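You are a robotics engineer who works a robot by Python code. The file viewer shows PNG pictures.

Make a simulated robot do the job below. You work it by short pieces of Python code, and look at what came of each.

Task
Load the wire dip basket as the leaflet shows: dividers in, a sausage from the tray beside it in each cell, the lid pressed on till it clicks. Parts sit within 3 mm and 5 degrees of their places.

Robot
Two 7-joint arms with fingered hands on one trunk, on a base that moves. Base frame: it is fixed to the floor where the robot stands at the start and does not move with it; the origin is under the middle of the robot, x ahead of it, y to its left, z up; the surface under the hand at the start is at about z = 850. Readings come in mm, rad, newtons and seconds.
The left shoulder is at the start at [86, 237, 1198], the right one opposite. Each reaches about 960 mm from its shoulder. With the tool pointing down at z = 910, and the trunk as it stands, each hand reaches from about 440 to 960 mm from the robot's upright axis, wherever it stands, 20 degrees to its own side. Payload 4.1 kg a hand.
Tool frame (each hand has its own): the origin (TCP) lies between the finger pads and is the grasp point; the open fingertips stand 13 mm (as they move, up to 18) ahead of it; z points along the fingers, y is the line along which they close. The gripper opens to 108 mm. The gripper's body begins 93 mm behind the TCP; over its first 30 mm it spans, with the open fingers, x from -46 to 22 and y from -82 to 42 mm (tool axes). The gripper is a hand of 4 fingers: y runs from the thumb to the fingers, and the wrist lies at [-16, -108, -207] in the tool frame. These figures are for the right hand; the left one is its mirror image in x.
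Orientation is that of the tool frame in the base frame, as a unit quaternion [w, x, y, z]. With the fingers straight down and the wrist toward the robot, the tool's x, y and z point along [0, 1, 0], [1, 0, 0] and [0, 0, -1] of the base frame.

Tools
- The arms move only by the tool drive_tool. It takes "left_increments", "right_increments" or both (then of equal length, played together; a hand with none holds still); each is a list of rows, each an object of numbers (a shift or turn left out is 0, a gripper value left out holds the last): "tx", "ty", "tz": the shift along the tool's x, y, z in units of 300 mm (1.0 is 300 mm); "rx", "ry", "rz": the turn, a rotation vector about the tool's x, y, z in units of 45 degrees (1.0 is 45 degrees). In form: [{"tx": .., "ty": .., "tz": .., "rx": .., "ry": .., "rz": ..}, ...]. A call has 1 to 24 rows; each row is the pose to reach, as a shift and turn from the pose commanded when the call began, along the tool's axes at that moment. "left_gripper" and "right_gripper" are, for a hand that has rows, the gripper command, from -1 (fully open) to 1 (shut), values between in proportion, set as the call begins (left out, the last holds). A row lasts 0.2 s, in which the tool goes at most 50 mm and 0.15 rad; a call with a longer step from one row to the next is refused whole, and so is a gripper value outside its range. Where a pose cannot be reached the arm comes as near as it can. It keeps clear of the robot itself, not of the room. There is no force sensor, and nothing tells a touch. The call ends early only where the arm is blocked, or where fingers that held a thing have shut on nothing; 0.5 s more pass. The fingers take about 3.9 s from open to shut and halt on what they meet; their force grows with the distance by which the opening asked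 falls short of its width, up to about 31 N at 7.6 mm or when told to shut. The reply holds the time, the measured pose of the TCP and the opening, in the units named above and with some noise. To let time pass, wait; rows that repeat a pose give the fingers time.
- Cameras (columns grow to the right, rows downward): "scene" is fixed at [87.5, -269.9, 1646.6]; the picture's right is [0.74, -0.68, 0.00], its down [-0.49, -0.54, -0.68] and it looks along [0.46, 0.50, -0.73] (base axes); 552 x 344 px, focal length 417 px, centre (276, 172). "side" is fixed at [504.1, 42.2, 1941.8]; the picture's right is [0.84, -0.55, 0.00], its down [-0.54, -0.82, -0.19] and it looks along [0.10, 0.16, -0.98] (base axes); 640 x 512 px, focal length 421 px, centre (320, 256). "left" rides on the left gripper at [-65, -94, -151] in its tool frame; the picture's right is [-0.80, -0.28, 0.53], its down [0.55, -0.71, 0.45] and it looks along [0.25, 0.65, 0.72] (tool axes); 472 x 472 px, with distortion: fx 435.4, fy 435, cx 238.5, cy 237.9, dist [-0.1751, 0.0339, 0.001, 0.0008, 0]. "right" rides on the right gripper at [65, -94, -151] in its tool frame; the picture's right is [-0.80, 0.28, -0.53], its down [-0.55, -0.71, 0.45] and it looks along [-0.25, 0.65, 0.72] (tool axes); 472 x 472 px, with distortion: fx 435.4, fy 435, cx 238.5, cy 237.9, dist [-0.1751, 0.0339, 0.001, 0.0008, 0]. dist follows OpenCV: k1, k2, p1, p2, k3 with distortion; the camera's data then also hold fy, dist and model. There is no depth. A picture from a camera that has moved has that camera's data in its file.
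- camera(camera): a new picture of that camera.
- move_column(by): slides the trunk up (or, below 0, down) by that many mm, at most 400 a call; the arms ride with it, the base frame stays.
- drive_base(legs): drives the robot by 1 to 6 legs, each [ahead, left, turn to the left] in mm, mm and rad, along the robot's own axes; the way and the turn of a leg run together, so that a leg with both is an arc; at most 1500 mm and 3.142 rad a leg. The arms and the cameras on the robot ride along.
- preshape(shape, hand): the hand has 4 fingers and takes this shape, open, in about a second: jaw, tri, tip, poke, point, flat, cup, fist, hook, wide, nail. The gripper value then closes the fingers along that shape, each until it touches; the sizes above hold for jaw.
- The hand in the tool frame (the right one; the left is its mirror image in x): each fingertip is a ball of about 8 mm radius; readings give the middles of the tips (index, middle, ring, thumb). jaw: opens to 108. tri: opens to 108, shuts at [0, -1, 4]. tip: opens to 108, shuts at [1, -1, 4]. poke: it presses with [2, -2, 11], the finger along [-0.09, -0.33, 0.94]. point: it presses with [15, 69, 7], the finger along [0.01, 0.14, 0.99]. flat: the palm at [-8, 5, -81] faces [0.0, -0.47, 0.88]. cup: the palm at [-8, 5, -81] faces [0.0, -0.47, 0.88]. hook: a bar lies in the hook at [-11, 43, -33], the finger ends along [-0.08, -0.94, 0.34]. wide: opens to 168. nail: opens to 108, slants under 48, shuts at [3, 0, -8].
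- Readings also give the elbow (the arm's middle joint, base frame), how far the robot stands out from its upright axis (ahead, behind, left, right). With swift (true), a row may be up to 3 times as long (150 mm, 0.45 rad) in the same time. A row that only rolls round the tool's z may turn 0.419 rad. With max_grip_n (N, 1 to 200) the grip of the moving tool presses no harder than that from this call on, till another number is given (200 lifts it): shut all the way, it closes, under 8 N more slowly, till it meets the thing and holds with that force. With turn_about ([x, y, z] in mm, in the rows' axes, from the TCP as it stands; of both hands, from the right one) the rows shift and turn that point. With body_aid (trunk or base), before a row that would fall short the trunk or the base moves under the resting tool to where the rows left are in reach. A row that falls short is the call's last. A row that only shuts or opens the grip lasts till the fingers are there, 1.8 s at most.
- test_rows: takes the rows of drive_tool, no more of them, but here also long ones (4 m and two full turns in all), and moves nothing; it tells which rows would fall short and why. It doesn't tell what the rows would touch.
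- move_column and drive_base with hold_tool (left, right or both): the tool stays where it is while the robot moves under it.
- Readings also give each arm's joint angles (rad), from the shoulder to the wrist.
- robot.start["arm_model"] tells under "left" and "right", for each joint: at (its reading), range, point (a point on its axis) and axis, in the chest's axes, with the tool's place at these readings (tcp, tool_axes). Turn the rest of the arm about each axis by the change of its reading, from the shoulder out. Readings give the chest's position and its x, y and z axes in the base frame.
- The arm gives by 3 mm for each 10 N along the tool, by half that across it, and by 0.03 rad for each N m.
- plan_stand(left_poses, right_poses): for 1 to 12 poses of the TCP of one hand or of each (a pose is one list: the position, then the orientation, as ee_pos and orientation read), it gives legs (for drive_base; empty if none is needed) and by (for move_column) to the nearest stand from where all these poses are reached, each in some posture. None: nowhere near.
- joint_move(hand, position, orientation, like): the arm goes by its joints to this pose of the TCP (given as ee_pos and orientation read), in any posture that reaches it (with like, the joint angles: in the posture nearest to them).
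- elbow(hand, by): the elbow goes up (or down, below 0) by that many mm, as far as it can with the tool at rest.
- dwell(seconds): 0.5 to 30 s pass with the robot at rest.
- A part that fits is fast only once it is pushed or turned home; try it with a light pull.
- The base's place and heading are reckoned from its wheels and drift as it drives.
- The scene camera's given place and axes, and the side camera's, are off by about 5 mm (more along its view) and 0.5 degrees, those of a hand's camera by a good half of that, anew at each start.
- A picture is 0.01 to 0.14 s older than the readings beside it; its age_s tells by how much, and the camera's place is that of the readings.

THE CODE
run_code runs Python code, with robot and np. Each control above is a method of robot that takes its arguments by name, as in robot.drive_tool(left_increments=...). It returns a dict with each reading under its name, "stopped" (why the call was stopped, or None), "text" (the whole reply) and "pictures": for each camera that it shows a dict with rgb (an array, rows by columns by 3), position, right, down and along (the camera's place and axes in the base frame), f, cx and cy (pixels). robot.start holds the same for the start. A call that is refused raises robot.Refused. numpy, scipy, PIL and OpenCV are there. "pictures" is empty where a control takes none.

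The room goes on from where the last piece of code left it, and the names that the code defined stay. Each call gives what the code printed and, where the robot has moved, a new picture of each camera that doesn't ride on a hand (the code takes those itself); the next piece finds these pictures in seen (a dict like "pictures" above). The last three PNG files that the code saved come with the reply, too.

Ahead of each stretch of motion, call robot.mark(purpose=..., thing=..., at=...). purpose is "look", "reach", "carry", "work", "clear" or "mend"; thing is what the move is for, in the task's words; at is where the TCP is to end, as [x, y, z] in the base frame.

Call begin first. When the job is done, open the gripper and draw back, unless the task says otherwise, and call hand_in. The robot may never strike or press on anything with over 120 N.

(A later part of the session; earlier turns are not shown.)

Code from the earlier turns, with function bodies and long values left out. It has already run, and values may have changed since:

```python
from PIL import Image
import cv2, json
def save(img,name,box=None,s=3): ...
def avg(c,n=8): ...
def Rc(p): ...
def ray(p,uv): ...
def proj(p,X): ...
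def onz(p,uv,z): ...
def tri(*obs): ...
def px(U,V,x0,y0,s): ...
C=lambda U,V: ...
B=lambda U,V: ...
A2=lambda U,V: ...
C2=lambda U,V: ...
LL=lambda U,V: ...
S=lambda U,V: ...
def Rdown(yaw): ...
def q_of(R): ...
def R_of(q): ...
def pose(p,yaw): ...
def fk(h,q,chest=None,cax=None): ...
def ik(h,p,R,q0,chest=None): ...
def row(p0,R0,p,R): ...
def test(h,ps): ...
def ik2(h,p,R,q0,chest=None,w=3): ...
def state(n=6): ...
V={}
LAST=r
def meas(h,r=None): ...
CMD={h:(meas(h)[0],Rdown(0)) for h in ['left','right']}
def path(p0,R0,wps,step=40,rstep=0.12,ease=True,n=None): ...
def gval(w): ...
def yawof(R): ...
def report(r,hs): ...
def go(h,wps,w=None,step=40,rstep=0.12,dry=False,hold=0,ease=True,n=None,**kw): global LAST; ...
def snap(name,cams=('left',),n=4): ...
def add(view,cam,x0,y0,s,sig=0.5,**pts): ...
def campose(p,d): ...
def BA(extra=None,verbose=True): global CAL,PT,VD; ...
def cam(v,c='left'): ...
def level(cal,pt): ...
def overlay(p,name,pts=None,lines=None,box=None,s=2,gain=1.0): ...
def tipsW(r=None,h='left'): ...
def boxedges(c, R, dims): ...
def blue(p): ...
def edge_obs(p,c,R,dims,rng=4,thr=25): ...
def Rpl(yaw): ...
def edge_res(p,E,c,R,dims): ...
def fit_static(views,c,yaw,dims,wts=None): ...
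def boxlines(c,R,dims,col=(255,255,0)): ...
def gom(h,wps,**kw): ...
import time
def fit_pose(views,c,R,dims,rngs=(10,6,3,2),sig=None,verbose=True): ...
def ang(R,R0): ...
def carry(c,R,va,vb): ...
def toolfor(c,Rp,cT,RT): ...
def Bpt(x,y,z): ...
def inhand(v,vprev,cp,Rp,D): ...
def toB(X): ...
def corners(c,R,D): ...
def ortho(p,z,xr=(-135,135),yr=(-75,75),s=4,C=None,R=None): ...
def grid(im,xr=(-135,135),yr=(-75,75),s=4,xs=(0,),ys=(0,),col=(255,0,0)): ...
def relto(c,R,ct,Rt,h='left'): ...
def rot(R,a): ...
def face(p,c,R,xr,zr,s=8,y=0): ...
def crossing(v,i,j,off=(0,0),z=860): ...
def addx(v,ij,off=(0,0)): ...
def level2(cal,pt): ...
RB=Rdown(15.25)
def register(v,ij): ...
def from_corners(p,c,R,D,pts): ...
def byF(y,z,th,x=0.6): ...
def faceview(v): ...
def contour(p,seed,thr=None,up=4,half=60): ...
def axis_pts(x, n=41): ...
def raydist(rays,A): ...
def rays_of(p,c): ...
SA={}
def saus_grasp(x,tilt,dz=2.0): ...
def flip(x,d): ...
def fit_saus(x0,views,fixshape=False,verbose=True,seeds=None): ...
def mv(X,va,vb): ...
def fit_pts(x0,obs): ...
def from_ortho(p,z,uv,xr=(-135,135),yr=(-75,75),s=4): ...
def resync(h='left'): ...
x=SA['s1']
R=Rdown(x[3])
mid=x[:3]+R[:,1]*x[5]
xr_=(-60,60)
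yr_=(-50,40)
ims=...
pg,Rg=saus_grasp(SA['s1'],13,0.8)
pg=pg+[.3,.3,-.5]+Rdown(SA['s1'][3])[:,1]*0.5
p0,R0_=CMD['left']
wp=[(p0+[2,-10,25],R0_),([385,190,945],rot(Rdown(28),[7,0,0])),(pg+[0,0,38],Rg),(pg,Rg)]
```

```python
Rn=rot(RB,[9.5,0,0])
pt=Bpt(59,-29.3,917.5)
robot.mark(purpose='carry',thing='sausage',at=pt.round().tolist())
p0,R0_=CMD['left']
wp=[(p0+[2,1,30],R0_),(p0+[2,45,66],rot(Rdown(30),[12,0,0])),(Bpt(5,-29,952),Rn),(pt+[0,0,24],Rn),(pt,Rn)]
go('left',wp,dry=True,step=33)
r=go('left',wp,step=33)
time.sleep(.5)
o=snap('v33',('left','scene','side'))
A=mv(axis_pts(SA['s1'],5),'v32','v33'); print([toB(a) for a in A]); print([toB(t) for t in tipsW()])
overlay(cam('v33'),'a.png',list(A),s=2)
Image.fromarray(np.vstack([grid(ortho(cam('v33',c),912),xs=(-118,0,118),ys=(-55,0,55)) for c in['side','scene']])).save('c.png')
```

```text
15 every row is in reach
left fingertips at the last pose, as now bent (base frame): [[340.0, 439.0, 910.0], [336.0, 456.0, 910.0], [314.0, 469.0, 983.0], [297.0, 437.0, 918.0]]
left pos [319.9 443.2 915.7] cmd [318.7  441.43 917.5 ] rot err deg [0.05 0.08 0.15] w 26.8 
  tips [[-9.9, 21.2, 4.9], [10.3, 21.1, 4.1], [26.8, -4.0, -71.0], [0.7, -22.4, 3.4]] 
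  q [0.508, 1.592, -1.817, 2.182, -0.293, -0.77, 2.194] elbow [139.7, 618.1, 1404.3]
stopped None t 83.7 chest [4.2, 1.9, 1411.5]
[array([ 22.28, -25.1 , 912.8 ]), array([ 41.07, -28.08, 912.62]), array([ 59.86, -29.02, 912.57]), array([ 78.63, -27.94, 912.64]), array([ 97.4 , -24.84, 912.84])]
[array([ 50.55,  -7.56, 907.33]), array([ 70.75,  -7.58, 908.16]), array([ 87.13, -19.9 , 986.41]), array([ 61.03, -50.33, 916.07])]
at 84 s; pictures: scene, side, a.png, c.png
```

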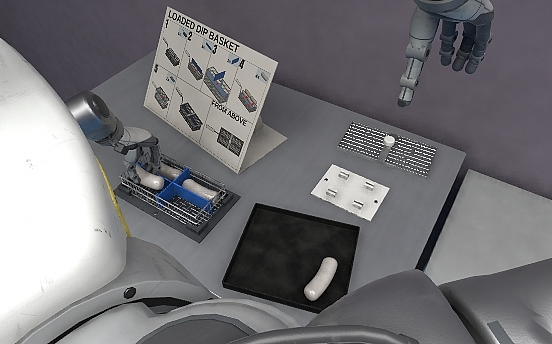

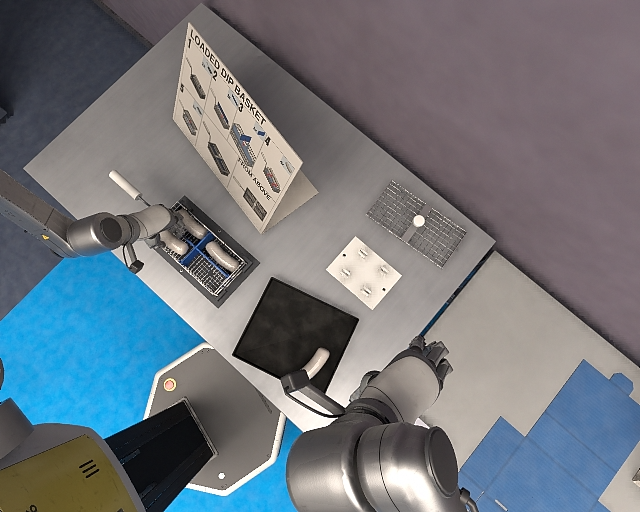

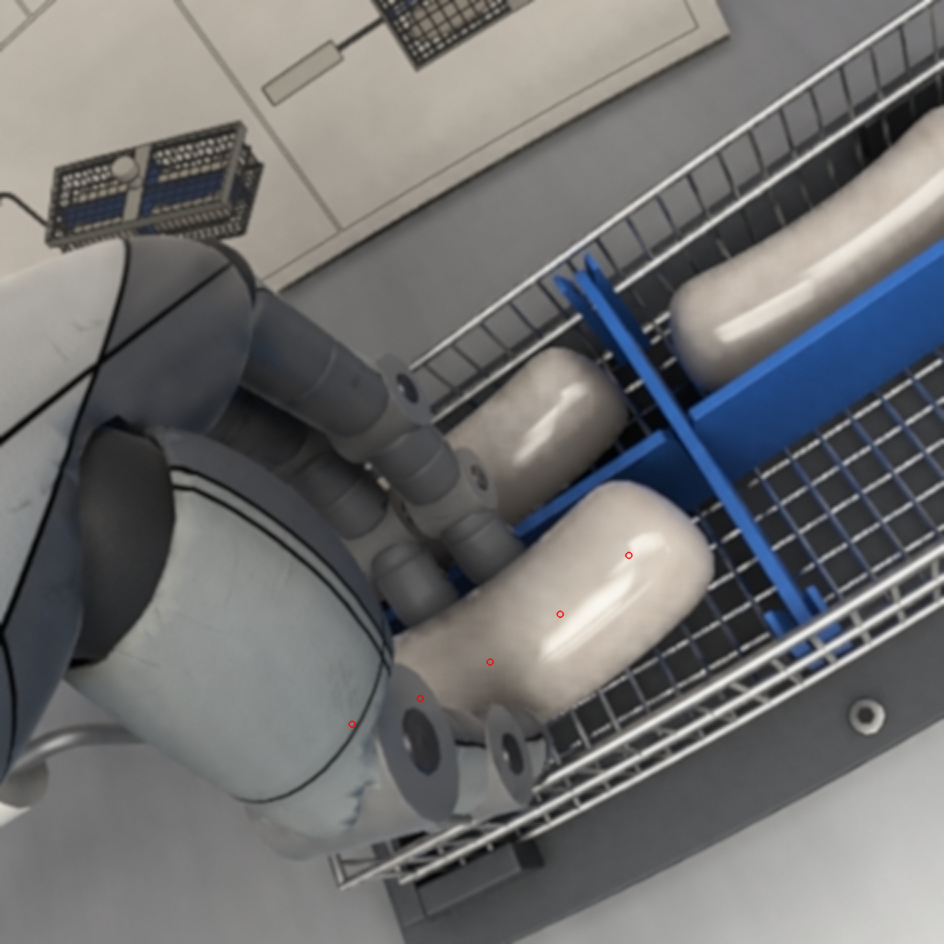

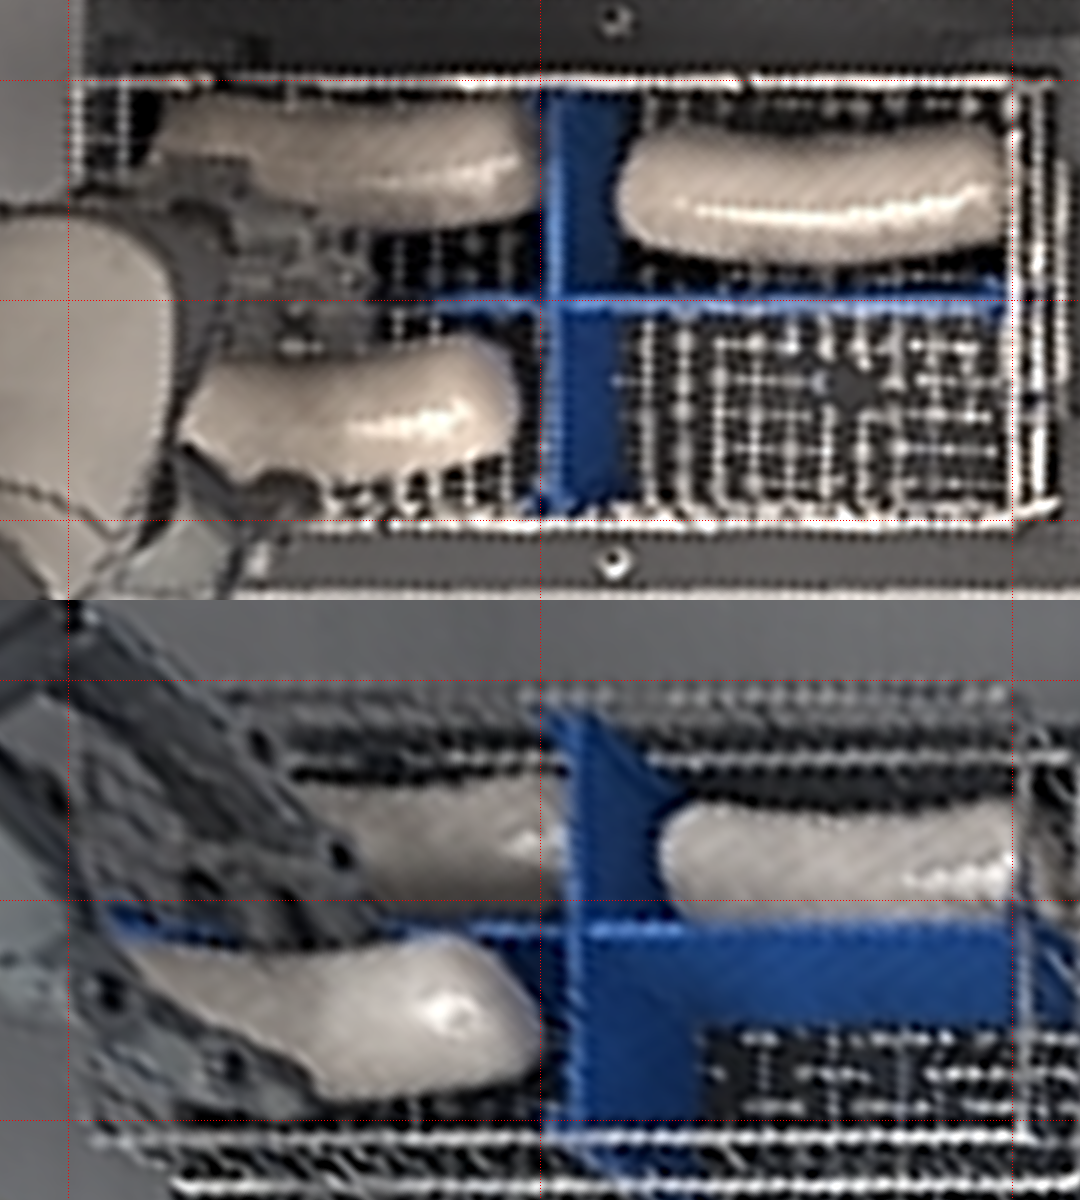

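```python
p0,R0_=CMD['left']
robot.mark(purpose='clear',thing='sausage',at=(p0+[0,0,30]).round().tolist())
r=go('left',[(p0+[0,0,1.5],R0_)],w=37,n=1,hold=3)
time.sleep(1)
o=snap('v34',('left','scene','side'))
Image.fromarray(np.vstack([grid(ortho(cam('v34',c),877),xs=(-118,0,118),ys=(-55,0,55)) for c in['side','scene']])).save('c.png')
x=flip(SA['s4'],180); R=Rdown(x[3]); mid=x[:3]+R[:,1]*x[5]
ims=[grid((255*(ortho(cam(v,c),874.3,xr_,yr_,5,mid,R)/255.)**.6).astype(np.uint8),xr_,yr_,5,xs=(0,-52,52),ys=(0,-16.5,20.5)) for v,c in[('v16','left'),('v31','left'),('v34','side'),('v34','scene')]]
Image.fromarray(np.vstack([np.hstack(ims[:2]),np.hstack(ims[2:])])).save('a.png')
pg,Rg=saus_grasp(x,9,0)
p0,R0_=CMD['left']
wp=[(p0+[2,-10,28],R0_),([380,230,955],rot(Rdown(55),[9,0,0])),(pg+[0,0,40],Rg),(pg,Rg)]
go('left',wp,dry=True,step=38);
```

```text
left pos [320.3 442.  918.6] cmd [318.7  441.43 919.  ] rot err deg [0.05 0.08 0.15] w 34.9 
  tips [[-9.8, 26.6, 3.8], [10.4, 25.6, 4.2], [27.1, -7.7, -63.8], [2.0, -26.7, 3.5]] 
  q [0.51, 1.595, -1.815, 2.189, -0.29, -0.771, 2.19] elbow [141.7, 615.7, 1405.6]
stopped None t 84.7 chest [4.2, 1.9, 1411.6]
18 left hand would fall short: row 11, 12, 13, 14, 15, 16, 17, 18 (row 11: joint 6, 7 at its end (1 is at the shoulder); short by 11.0 mm and 0.035 rad; another posture of the arm reaches the last pose; with body_aid the robot looks for a place from which the rows are in reach)
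left fingertips at the last pose, as now bent (base frame): [[455.0, 10.0, 871.0], [436.0, 5.0, 871.0], [425.0, -22.0, 943.0], [457.0, -43.0, 880.0]]
at 85 s; pictures: scene, side, c.png, a.png
```

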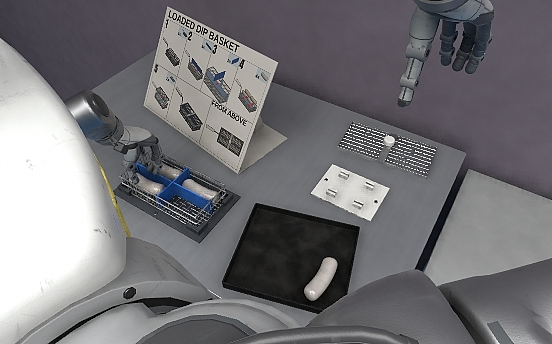

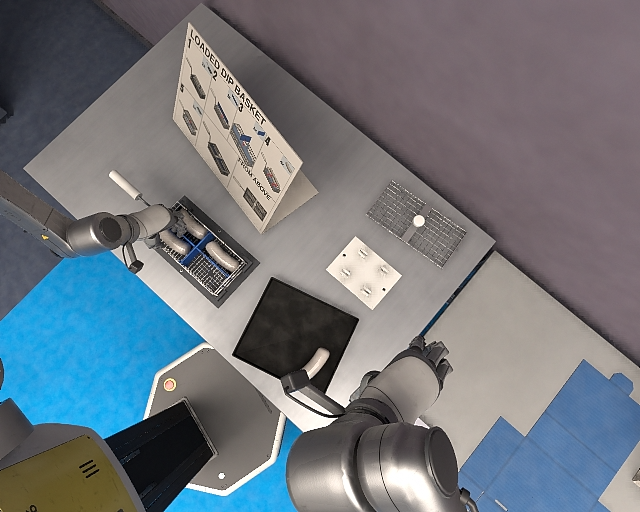

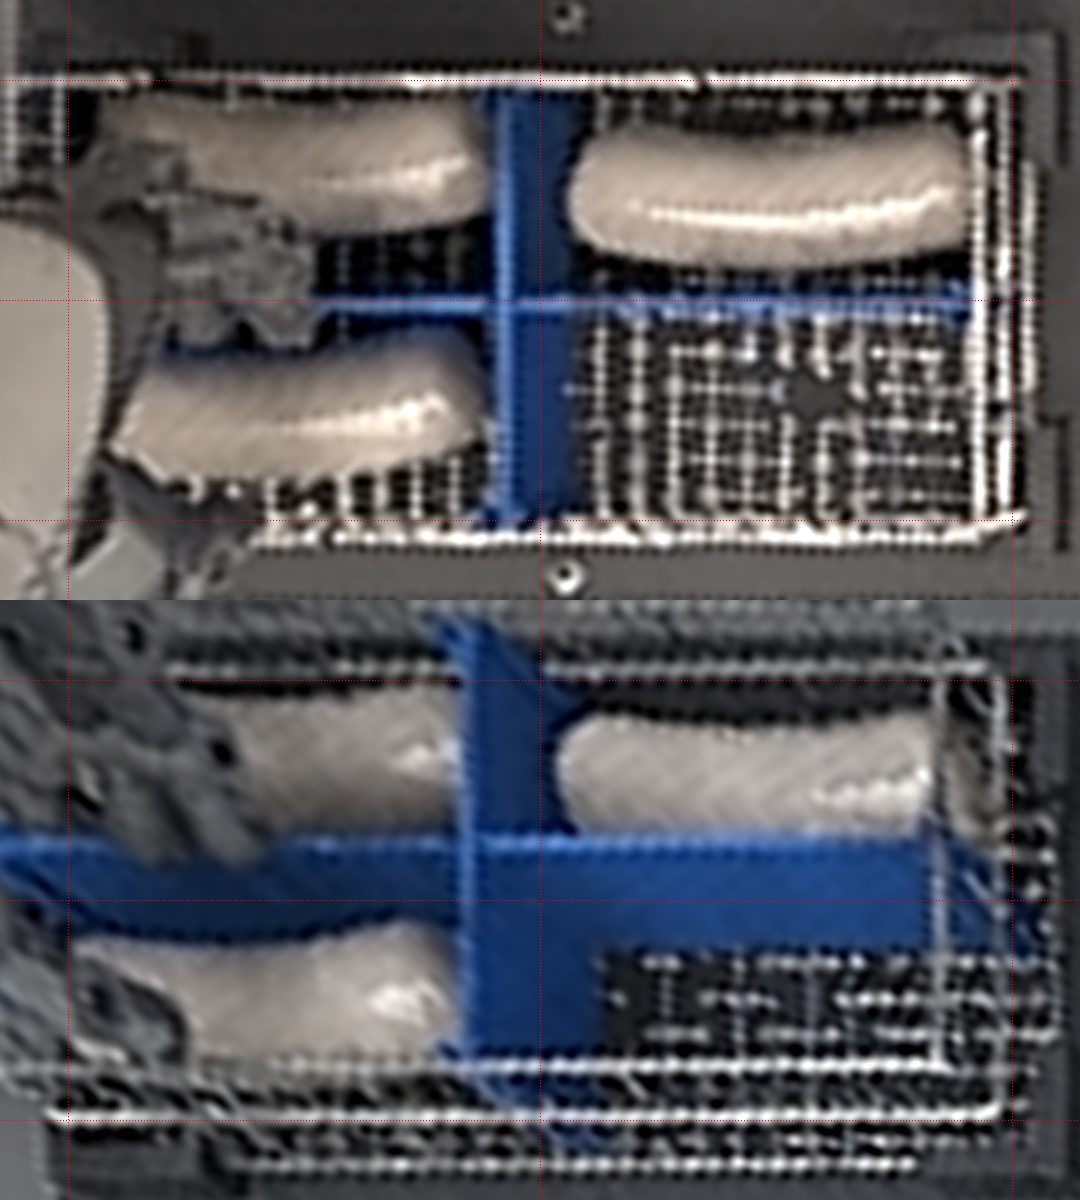

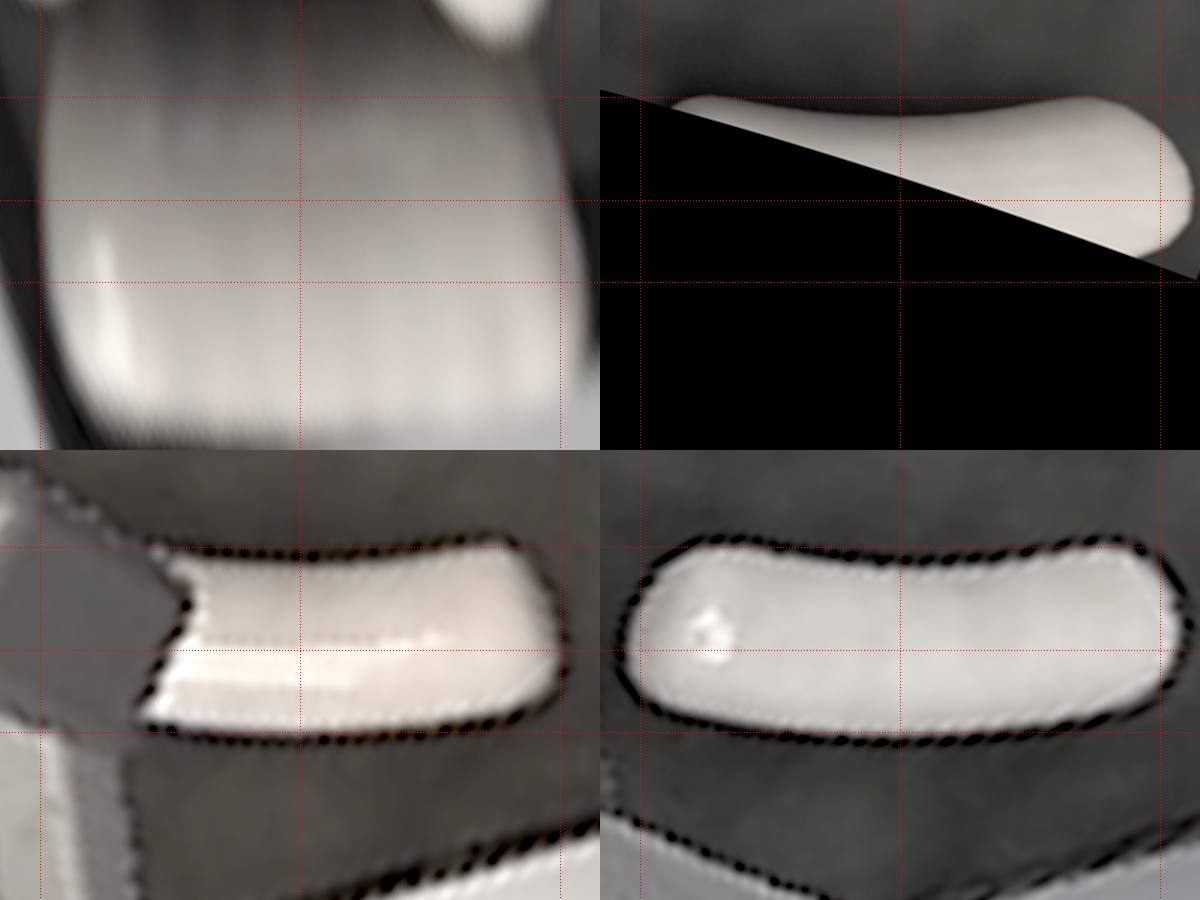

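```python
for tilt,mids in [(9,([400,150,945],40)),(15,([400,150,945],40)),(22,([400,150,945],45)),(22,([380,230,945],60))]:
    pg,Rg=saus_grasp(x,tilt,0)
    wp=[(p0+[2,-10,24],R0_),(mids[0],rot(Rdown(mids[1]),[tilt,0,0])),(pg+[0,0,32],Rg),(pg,Rg)]
    print(tilt,mids); go('left',wp,dry=True,step=38)
pg,Rg=saus_grasp(SA['s4'],-6,0)
wp=[(p0+[2,-10,24],R0_),([385,210,950],Rdown(-35)),(pg+[0,0,38],Rg),(pg,Rg)]
Rq=rot(Rdown(15.25-180),[-6,0,0])
test('left',wp+[(pg+[0,0,50],Rg),([400,170,950],rot(Rdown(-125),[-6,0,0])),(Bpt(-59,-30,945),Rq),(Bpt(-59,-30,918),Rq),(Bpt(-59,-30,950),Rq),([450,170,970],Rdown(-110)),([600,110,990],Rdown(-50)),([740,120,1050],Rdown(0))])
```

```text
9 ([400, 150, 945], 40)
21 left hand would fall short: row 14, 15, 16, 17, 18, 19, 20, 21 (row 14: joint 6, 7 at its end (1 is at the shoulder); short by 4.0 mm and 0.035 rad; another posture of the arm reaches the last pose; with body_aid the robot looks for a place from which the rows are in reach)
left fingertips at the last pose, as now bent (base frame): [[455.0, 10.0, 871.0], [436.0, 5.0, 871.0], [425.0, -22.0, 943.0], [457.0, -43.0, 880.0]]
15 ([400, 150, 945], 40)
21 left hand would fall short: row 15, 16, 17, 18, 19, 20, 21 (row 15: joint 6, 7 at its end (1 is at the shoulder); short by 3.0 mm and 0.017 rad; another posture of the arm reaches the last pose; with body_aid the robot looks for a place from which the rows are in reach)
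left fingertips at the last pose, as now bent (base frame): [[456.0, 9.0, 868.0], [436.0, 4.0, 869.0], [424.0, -15.0, 942.0], [456.0, -42.0, 883.0]]
22 ([400, 150, 945], 45)
20 left hand would fall short: row 16, 17, 18, 19, 20 (row 16: joint 6, 7 at its end (1 is at the shoulder); short by 14.0 mm and 0.105 rad; another posture of the arm reaches the last pose; with body_aid the robot looks for a place from which the rows are in reach)
left fingertips at the last pose, as now bent (base frame): [[456.0, 8.0, 866.0], [437.0, 3.0, 866.0], [422.0, -7.0, 940.0], [456.0, -41.0, 886.0]]
22 ([380, 230, 945], 60)
18 left hand would fall short: row 14, 15, 16, 17, 18 (row 14: joint 6, 7 at its end (1 is at the shoulder); short by 31.0 mm and 0.105 rad; another posture of the arm reaches the last pose; with body_aid the robot looks for a place from which the rows are in reach)
left fingertips at the last pose, as now bent (base frame): [[456.0, 8.0, 866.0], [437.0, 3.0, 866.0], [422.0, -7.0, 940.0], [456.0, -41.0, 886.0]]
every row is in reach
left fingertips at the last pose, as now bent (base frame): [[766.0, 111.0, 1046.0], [766.0, 131.0, 1046.0], [732.0, 148.0, 1113.0], [714.0, 123.0, 1047.0]]
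at 85 s; pictures: scene, side
```

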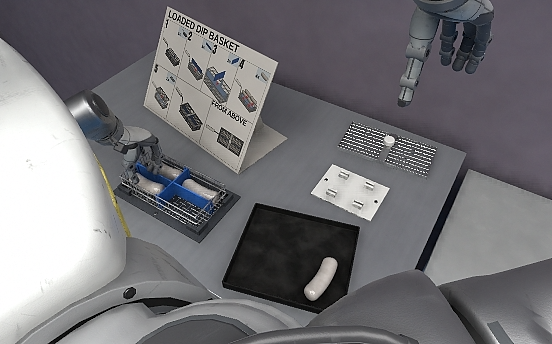

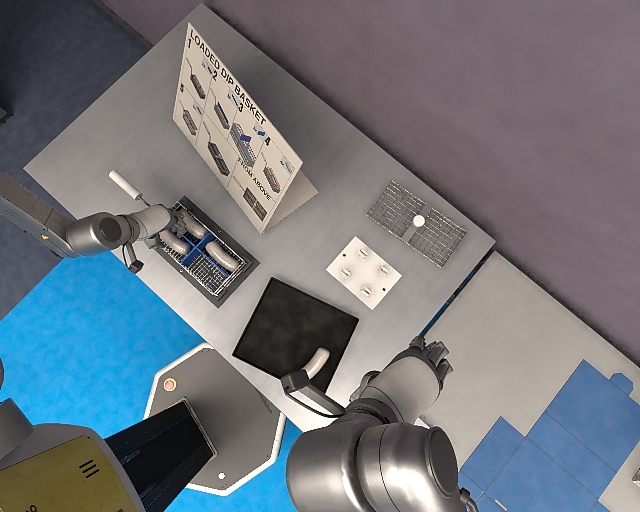

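```python
pg,Rg=saus_grasp(SA['s4'],-6,-0.3)
robot.mark(purpose='reach',thing='sausage',at=pg.round().tolist())
wp=[(p0+[2,-10,24],R0_),([385,210,950],Rdown(-35)),(pg+[0,0,38],Rg),(pg,Rg)]
go('left',wp,dry=True,step=38)
r=go('left',wp,w=46,step=38)
time.sleep(.5)
o=snap('v35',('left','scene','side')); print(tipsW())
overlay(cam('v35'),'a.png',list(axis_pts(SA['s4'],5))+list(tipsW()),s=2,gain=1.3)
q=np.array(LAST['left_joint angles']); ch=LAST['chest position']; pp,RR=CMD['left']
for w in [(pg+[0,0,50],Rg),([400,170,950],rot(Rdown(-125),[-6,0,0])),(Bpt(-59,-30,945),Rq),(Bpt(-59,-30,918),Rq)]:
    for p_,R_ in path(pp,RR,[w],ease=False): q,e,m=ik2('left',p_,R_,q,ch,w=.5)
    pp,RR=np.array(w[0],float),w[1]; print(pp,round(yawof(RR)),q,round(e,1),round(m,2),fk('left',q,ch)[2][[3,5]].round().tolist())
```

```text
18 every row is in reach
left fingertips at the last pose, as now bent (base frame): [[449.0, -45.0, 878.0], [468.0, -40.0, 878.0], [475.0, 4.0, 941.0], [448.0, 8.0, 873.0]]
left pos [453.1 -19.2 878.5] cmd [452.1  -17.56 878.68] rot err deg [ 0.11 -0.03  0.04] w 43.8 
  tips [[-10.0, 31.0, 4.3], [10.0, 31.1, 4.7], [26.7, -8.6, -60.0], [3.8, -30.8, 2.7]] 
  q [1.037, 0.641, -1.962, 1.759, -0.122, -0.29, 1.246] elbow [403.0, 390.3, 1262.4]
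stopped None t 88.8 chest [5.5, 0.1, 1411.8]
[[451.25 -51.98 877.4 ]
 [470.65 -47.11 877.03]
 [475.21   1.72 937.33]
 [449.19  11.15 872.65]]
[452.1  -17.56 928.68] -76 [ 1.13  0.69 -1.98  1.88 -0.05 -0.33  1.24] 0.0 0.58 [[416.0, 398.0, 1301.0], [436.0, 112.0, 1123.0]]
[400. 170. 950.] -125 [ 1.29  0.97 -2.19  1.75 -0.46  0.6   0.92] 0.0 0.38 [[391.0, 472.0, 1391.0], [487.0, 267.0, 1145.0]]
[349.06 327.4  945.  ] -165 [ 1.2   1.12 -2.08  1.64 -0.97  1.12  0.59] 0.0 0.48 [[346.0, 519.0, 1391.0], [478.0, 346.0, 1140.0]]
[349.06 327.4  918.  ] -165 [ 1.13  1.09 -2.04  1.58 -0.99  1.11  0.58] 0.0 0.52 [[346.0, 515.0, 1367.0], [478.0, 346.0, 1113.0]]
at 89 s; pictures: scene, side, a.png
```

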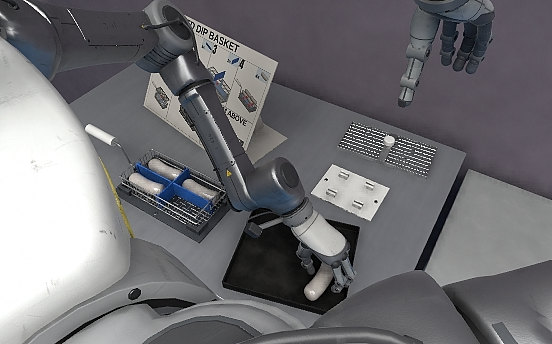

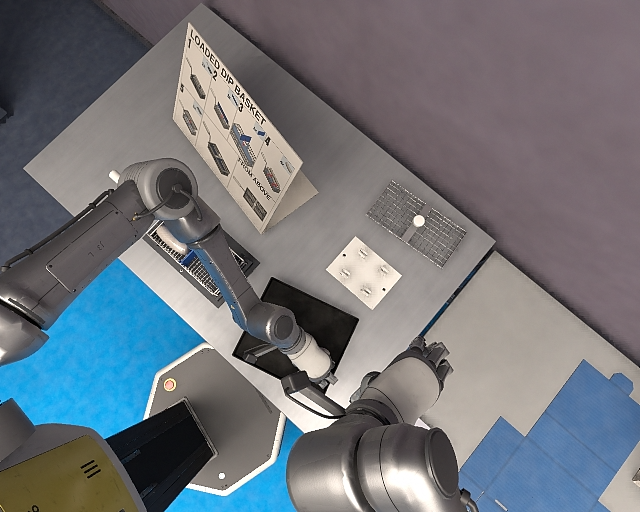

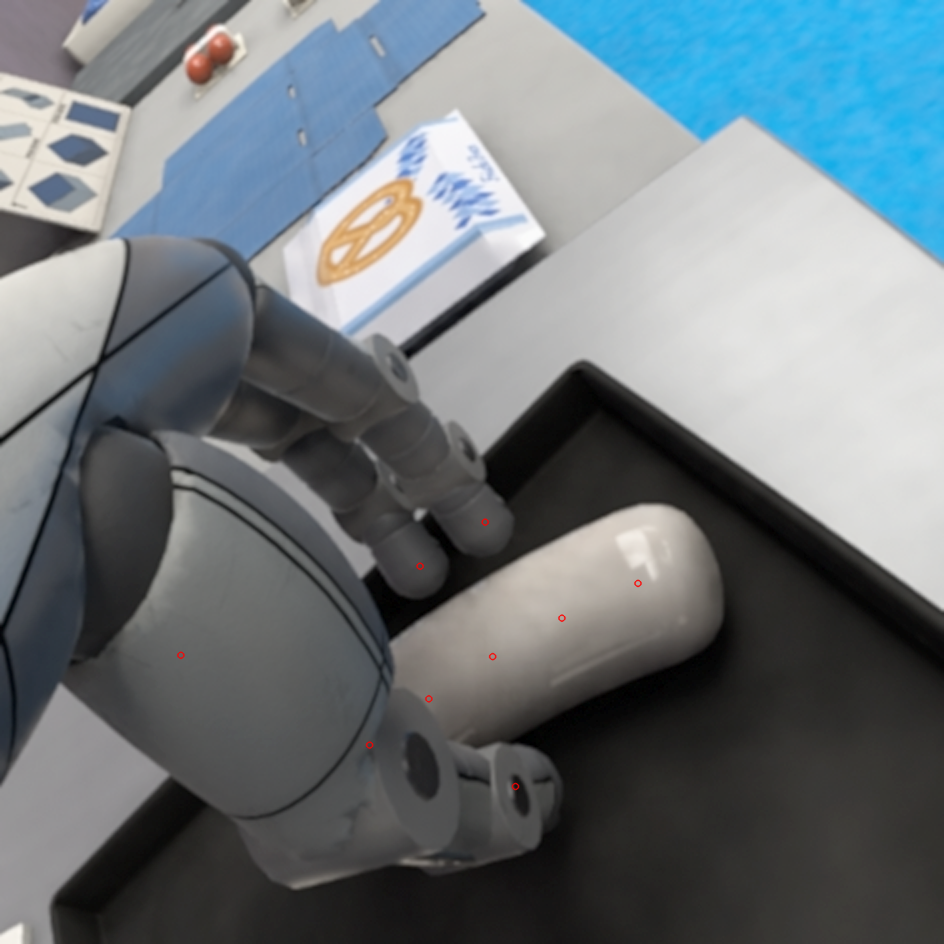

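```python
r=go('left',[],w=0,max_grip_n=6)
time.sleep(.7)
o=snap('v36',('left',))
assert 27<r['left_grip_width']<34
pt=Bpt(-59,-29.8,918)
robot.mark(purpose='carry',thing='sausage',at=pt.round().tolist())
p0,R0_=CMD['left']
wp=[(p0+[0,0,30],R0_),(p0+[-12,40,66],rot(Rdown(-88),[-6,0,0])),(Bpt(-105,-29,952),rot(Rdown(-160),[-6,0,0])),(pt+[0,0,24],Rq),(pt,Rq)]
go('left',wp,dry=True,step=33)
r=go('left',wp,step=33)
time.sleep(.5)
o=snap('v37',('left','scene','side'))
A=mv(axis_pts(SA['s4'],5),'v36','v37'); print([toB(a) for a in A]); print([toB(t) for t in tipsW()])
overlay(cam('v37'),'a.png',list(A),s=2)
Image.fromarray(np.vstack([grid(ortho(cam('v37',c),912),xs=(-118,0,118),ys=(-55,0,55)) for c in['side','scene']])).save('c.png')
```

```text
left pos [453.2 -19.1 878.5] cmd [452.1  -17.56 878.68] rot err deg [ 0.11 -0.03  0.04] w 25.9 
  tips [[-9.2, 20.9, 5.2], [9.3, 20.8, 4.1], [27.1, -7.4, -64.3], [0.9, -23.4, 2.7]] 
  q [1.037, 0.642, -1.96, 1.761, -0.122, -0.291, 1.246] elbow [398.2, 392.5, 1261.3]
stopped None t 90.3 chest [5.7, -0.1, 1411.7]
Traceback (most recent call last):
  File "code60", line 5, in <module>
    assert 27<r['left_grip_width']<34
           ^^^^^^^^^^^^^^^^^^^^^^^^^^
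AssertionError
at 90 s; pictures: scene, side
```

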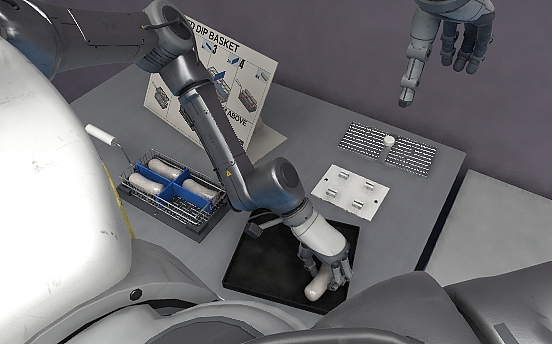

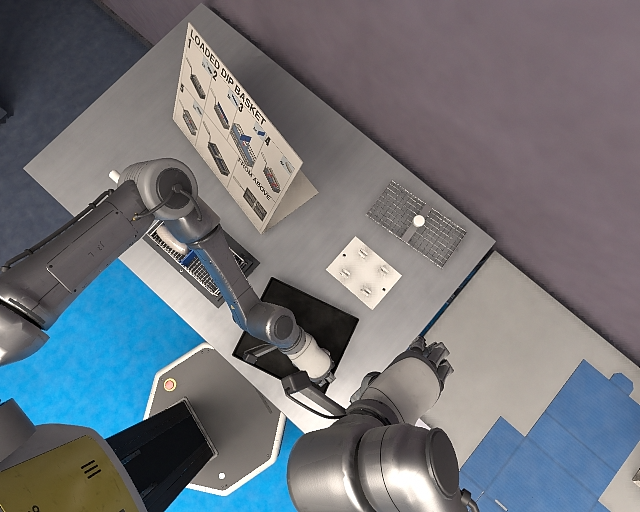

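```python
ims=[cv2.resize((255*(V[v]['left']['rgb'][220:410,180:380]/255.)**.75).astype(np.uint8),None,fx=2.7,fy=2.7,interpolation=cv2.INTER_CUBIC) for v in['v23','v28','v32','v36']]
Image.fromarray(np.vstack([np.hstack(ims[:2]),np.hstack(ims[2:])])).save('b.png')
for v,k in [('v23','s2'),('v28','s3'),('v32','s1'),('v36','s4')]:
    p,R=V[v]['left']['cmd']; print(v,p[2],V[v]['left']['tcp'][0][2],(cam(v)['position']-R@np.array([-65.5,-93,-150]))[2],V[v]['left']['tips'][:,1])
```

```text
v23 883.2399894713378 883.8 883.0867632040188 [ 21.5  21.5  -7.1 -20.3]
v28 878.480826633789 877.6 876.8820078617061 [ 23.6  22.8  -5.4 -22.3]
v32 879.2102952267484 881.3 879.3684519726289 [ 20.8  20.7  -8.7 -22.4]
v36 878.680826633789 878.5 878.98094051664 [ 20.9  20.8  -7.4 -23.4]
at 90 s; pictures: b.png
```

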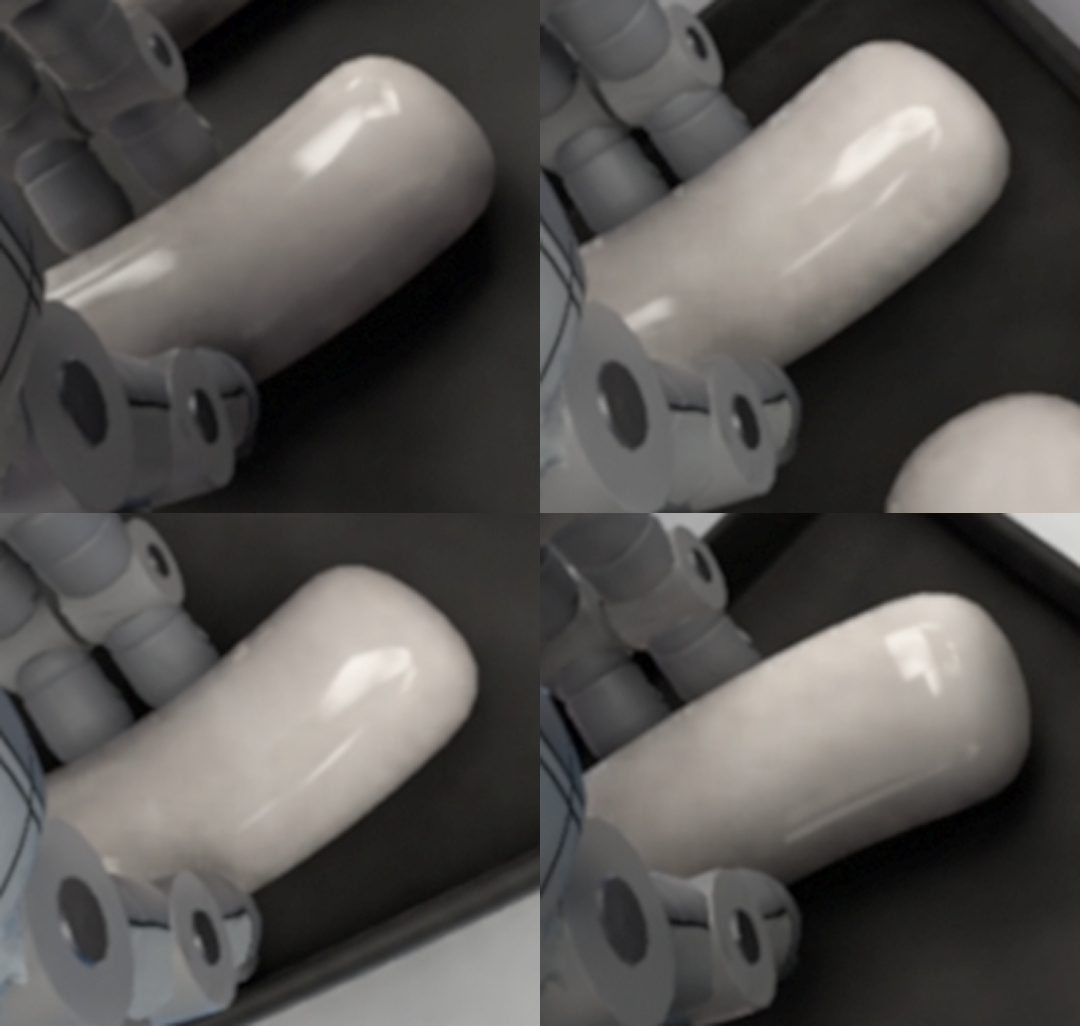

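```python
pt=Bpt(-59,-30.3,918)
robot.mark(purpose='carry',thing='sausage',at=pt.round().tolist())
p0,R0_=CMD['left']
wp=[(p0+[0,0,30],R0_),(p0+[-12,40,66],rot(Rdown(-88),[-6,0,0])),(Bpt(-105,-29,952),rot(Rdown(-160),[-6,0,0])),(pt+[0,0,24],Rq),(pt,Rq)]
go('left',wp,dry=True,step=33)
r=go('left',wp,step=33)
time.sleep(.5)
o=snap('v37',('left','scene','side'))
A=mv(axis_pts(SA['s4'],5),'v36','v37'); print([toB(a) for a in A]); print([toB(t) for t in tipsW()])
overlay(cam('v37'),'a.png',list(A),s=2)
Image.fromarray(np.vstack([grid(ortho(cam('v37',c),912),xs=(-118,0,118),ys=(-55,0,55)) for c in['side','scene']])).save('c.png')
```

```text
18 every row is in reach
left fingertips at the last pose, as now bent (base frame): [[326.0, 331.0, 915.0], [331.0, 314.0, 916.0], [369.0, 306.0, 982.0], [371.0, 333.0, 913.0]]
left pos [349.2 328.3 917. ] cmd [348.77 327.33 918.  ] rot err deg [-0.07  0.37 -0.19] w 25.5 
  tips [[-9.2, 20.7, 4.2], [9.3, 20.8, 4.1], [27.2, -4.7, -70.7], [0.9, -23.4, 2.7]] 
  q [1.211, 1.075, -2.166, 1.609, -0.915, 1.054, 0.539] elbow [355.2, 508.6, 1378.4]
stopped None t 94.4 chest [6.1, 1.5, 1407.6]
[array([-22.35, -24.99, 913.35]), array([-40.2 , -27.67, 913.35]), array([-58.06, -28.59, 913.34]), array([-75.92, -27.76, 913.32]), array([-93.79, -25.18, 913.28])]
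[array([-48.9 , -50.64, 915.13]), array([-67.4 , -50.79, 915.23]), array([-85.44, -17.19, 986.73]), array([-59.14,  -6.68, 911.72])]
at 94 s; pictures: scene, side, a.png, c.png
```

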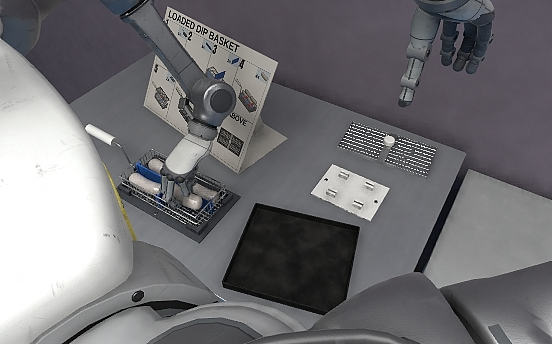

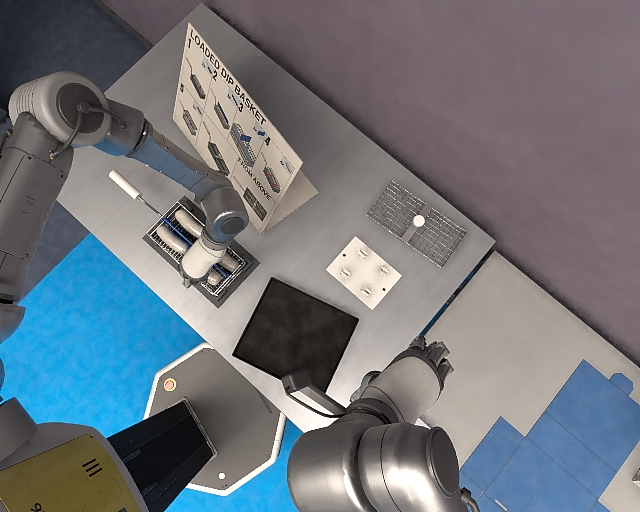

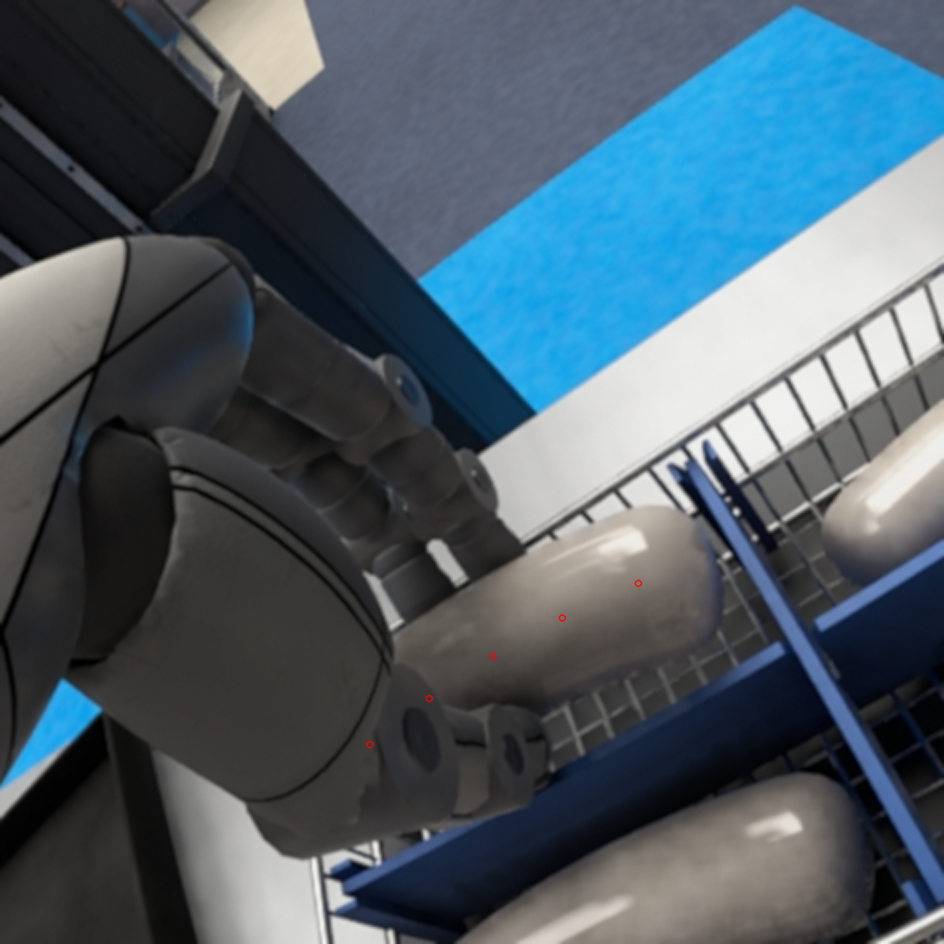

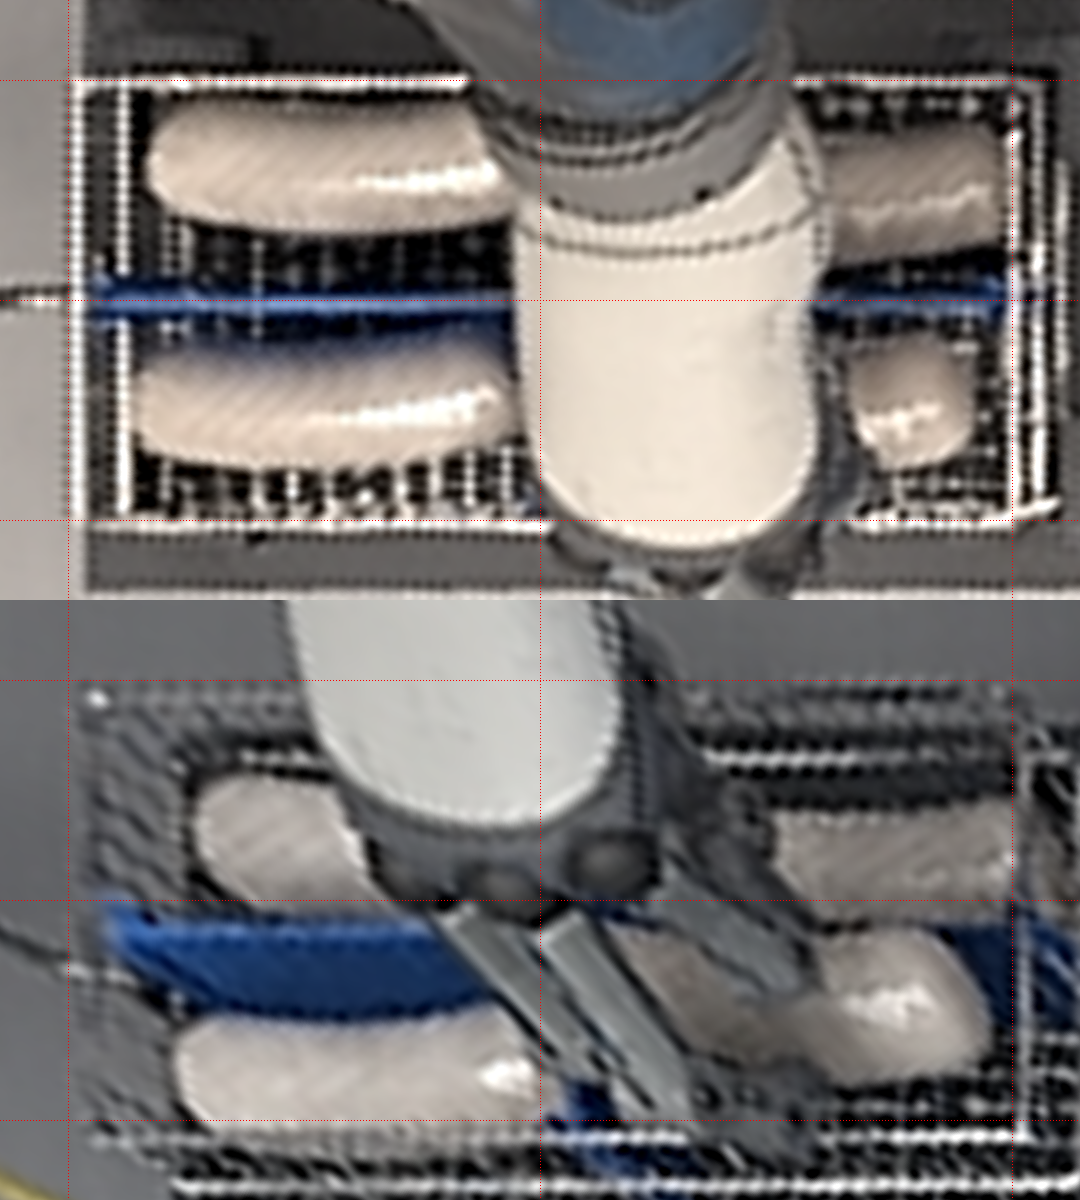

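```python
p0,R0_=CMD['left']
robot.mark(purpose='clear',thing='sausage',at=(p0+[0,0,30]).round().tolist())
r=go('left',[(p0-RB[:,0]*1+[0,0,1],R0_)],w=37,n=1,hold=3)
time.sleep(1)
o=snap('v38',('left','scene','side'))
overlay(cam('v38'),'a.png',s=2,gain=1.3)
Lc=np.mean([PT[k] for k in['lidNR','lidNL','lidFR','lidFL']],0); RL=Rdown(20.5); print(Lc,PT['knob'])
def circ(c,r,z,col=(255,0,0),n=24):
    P_=[np.r_[c[0]+r*np.cos(a),c[1]+r*np.sin(a),z] for a in np.linspace(0,2*np.pi,n+1)]; return [(a,b,col) for a,b in zip(P_,P_[1:])]
K=PT['knob']; ims=[]
for v in['v2','v4','v6','v14','v27','v3']:
    u=proj(cam(v),K-[0,0,12]).astype(int); x0,y0=u[0]-40,max(0,u[1]-40)
    overlay(cam(v),'t.png',lines=circ(K,13.5,K[2])+circ(K,13.5,K[2]-10)+circ(K,7,862,(0,255,0)),box=(x0,y0,x0+80,y0+80),s=5); ims.append(np.array(Image.open('t.png')))
import os; os.remove('t.png')
Image.fromarray(np.vstack([np.hstack(ims[:3]),np.hstack(ims[3:])])).save('b.png')
Image.fromarray(np.vstack([grid(ortho(cam(v),861.5,C=Lc,R=RL),xs=(-122,0,122),ys=(-60,0,60)) for v in['v2','v4']])).save('c.png')
```

```text
left pos [349.8 327.8 919.1] cmd [349.04 326.36 919.  ] rot err deg [-0.07  0.37 -0.19] w 35.8 
  tips [[-9.6, 25.9, 4.5], [9.4, 27.4, 5.7], [26.2, -8.2, -60.3], [2.7, -27.4, 2.9]] 
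  q [1.213, 1.075, -2.166, 1.611, -0.915, 1.056, 0.543] elbow [359.4, 506.9, 1379.6]
stopped None t 95.8 chest [5.7, 1.7, 1407.5]
[880.65 141.03 861.94] [880.28 140.5  889.57]
at 96 s; pictures: scene, side, a.png, b.png, c.png
```

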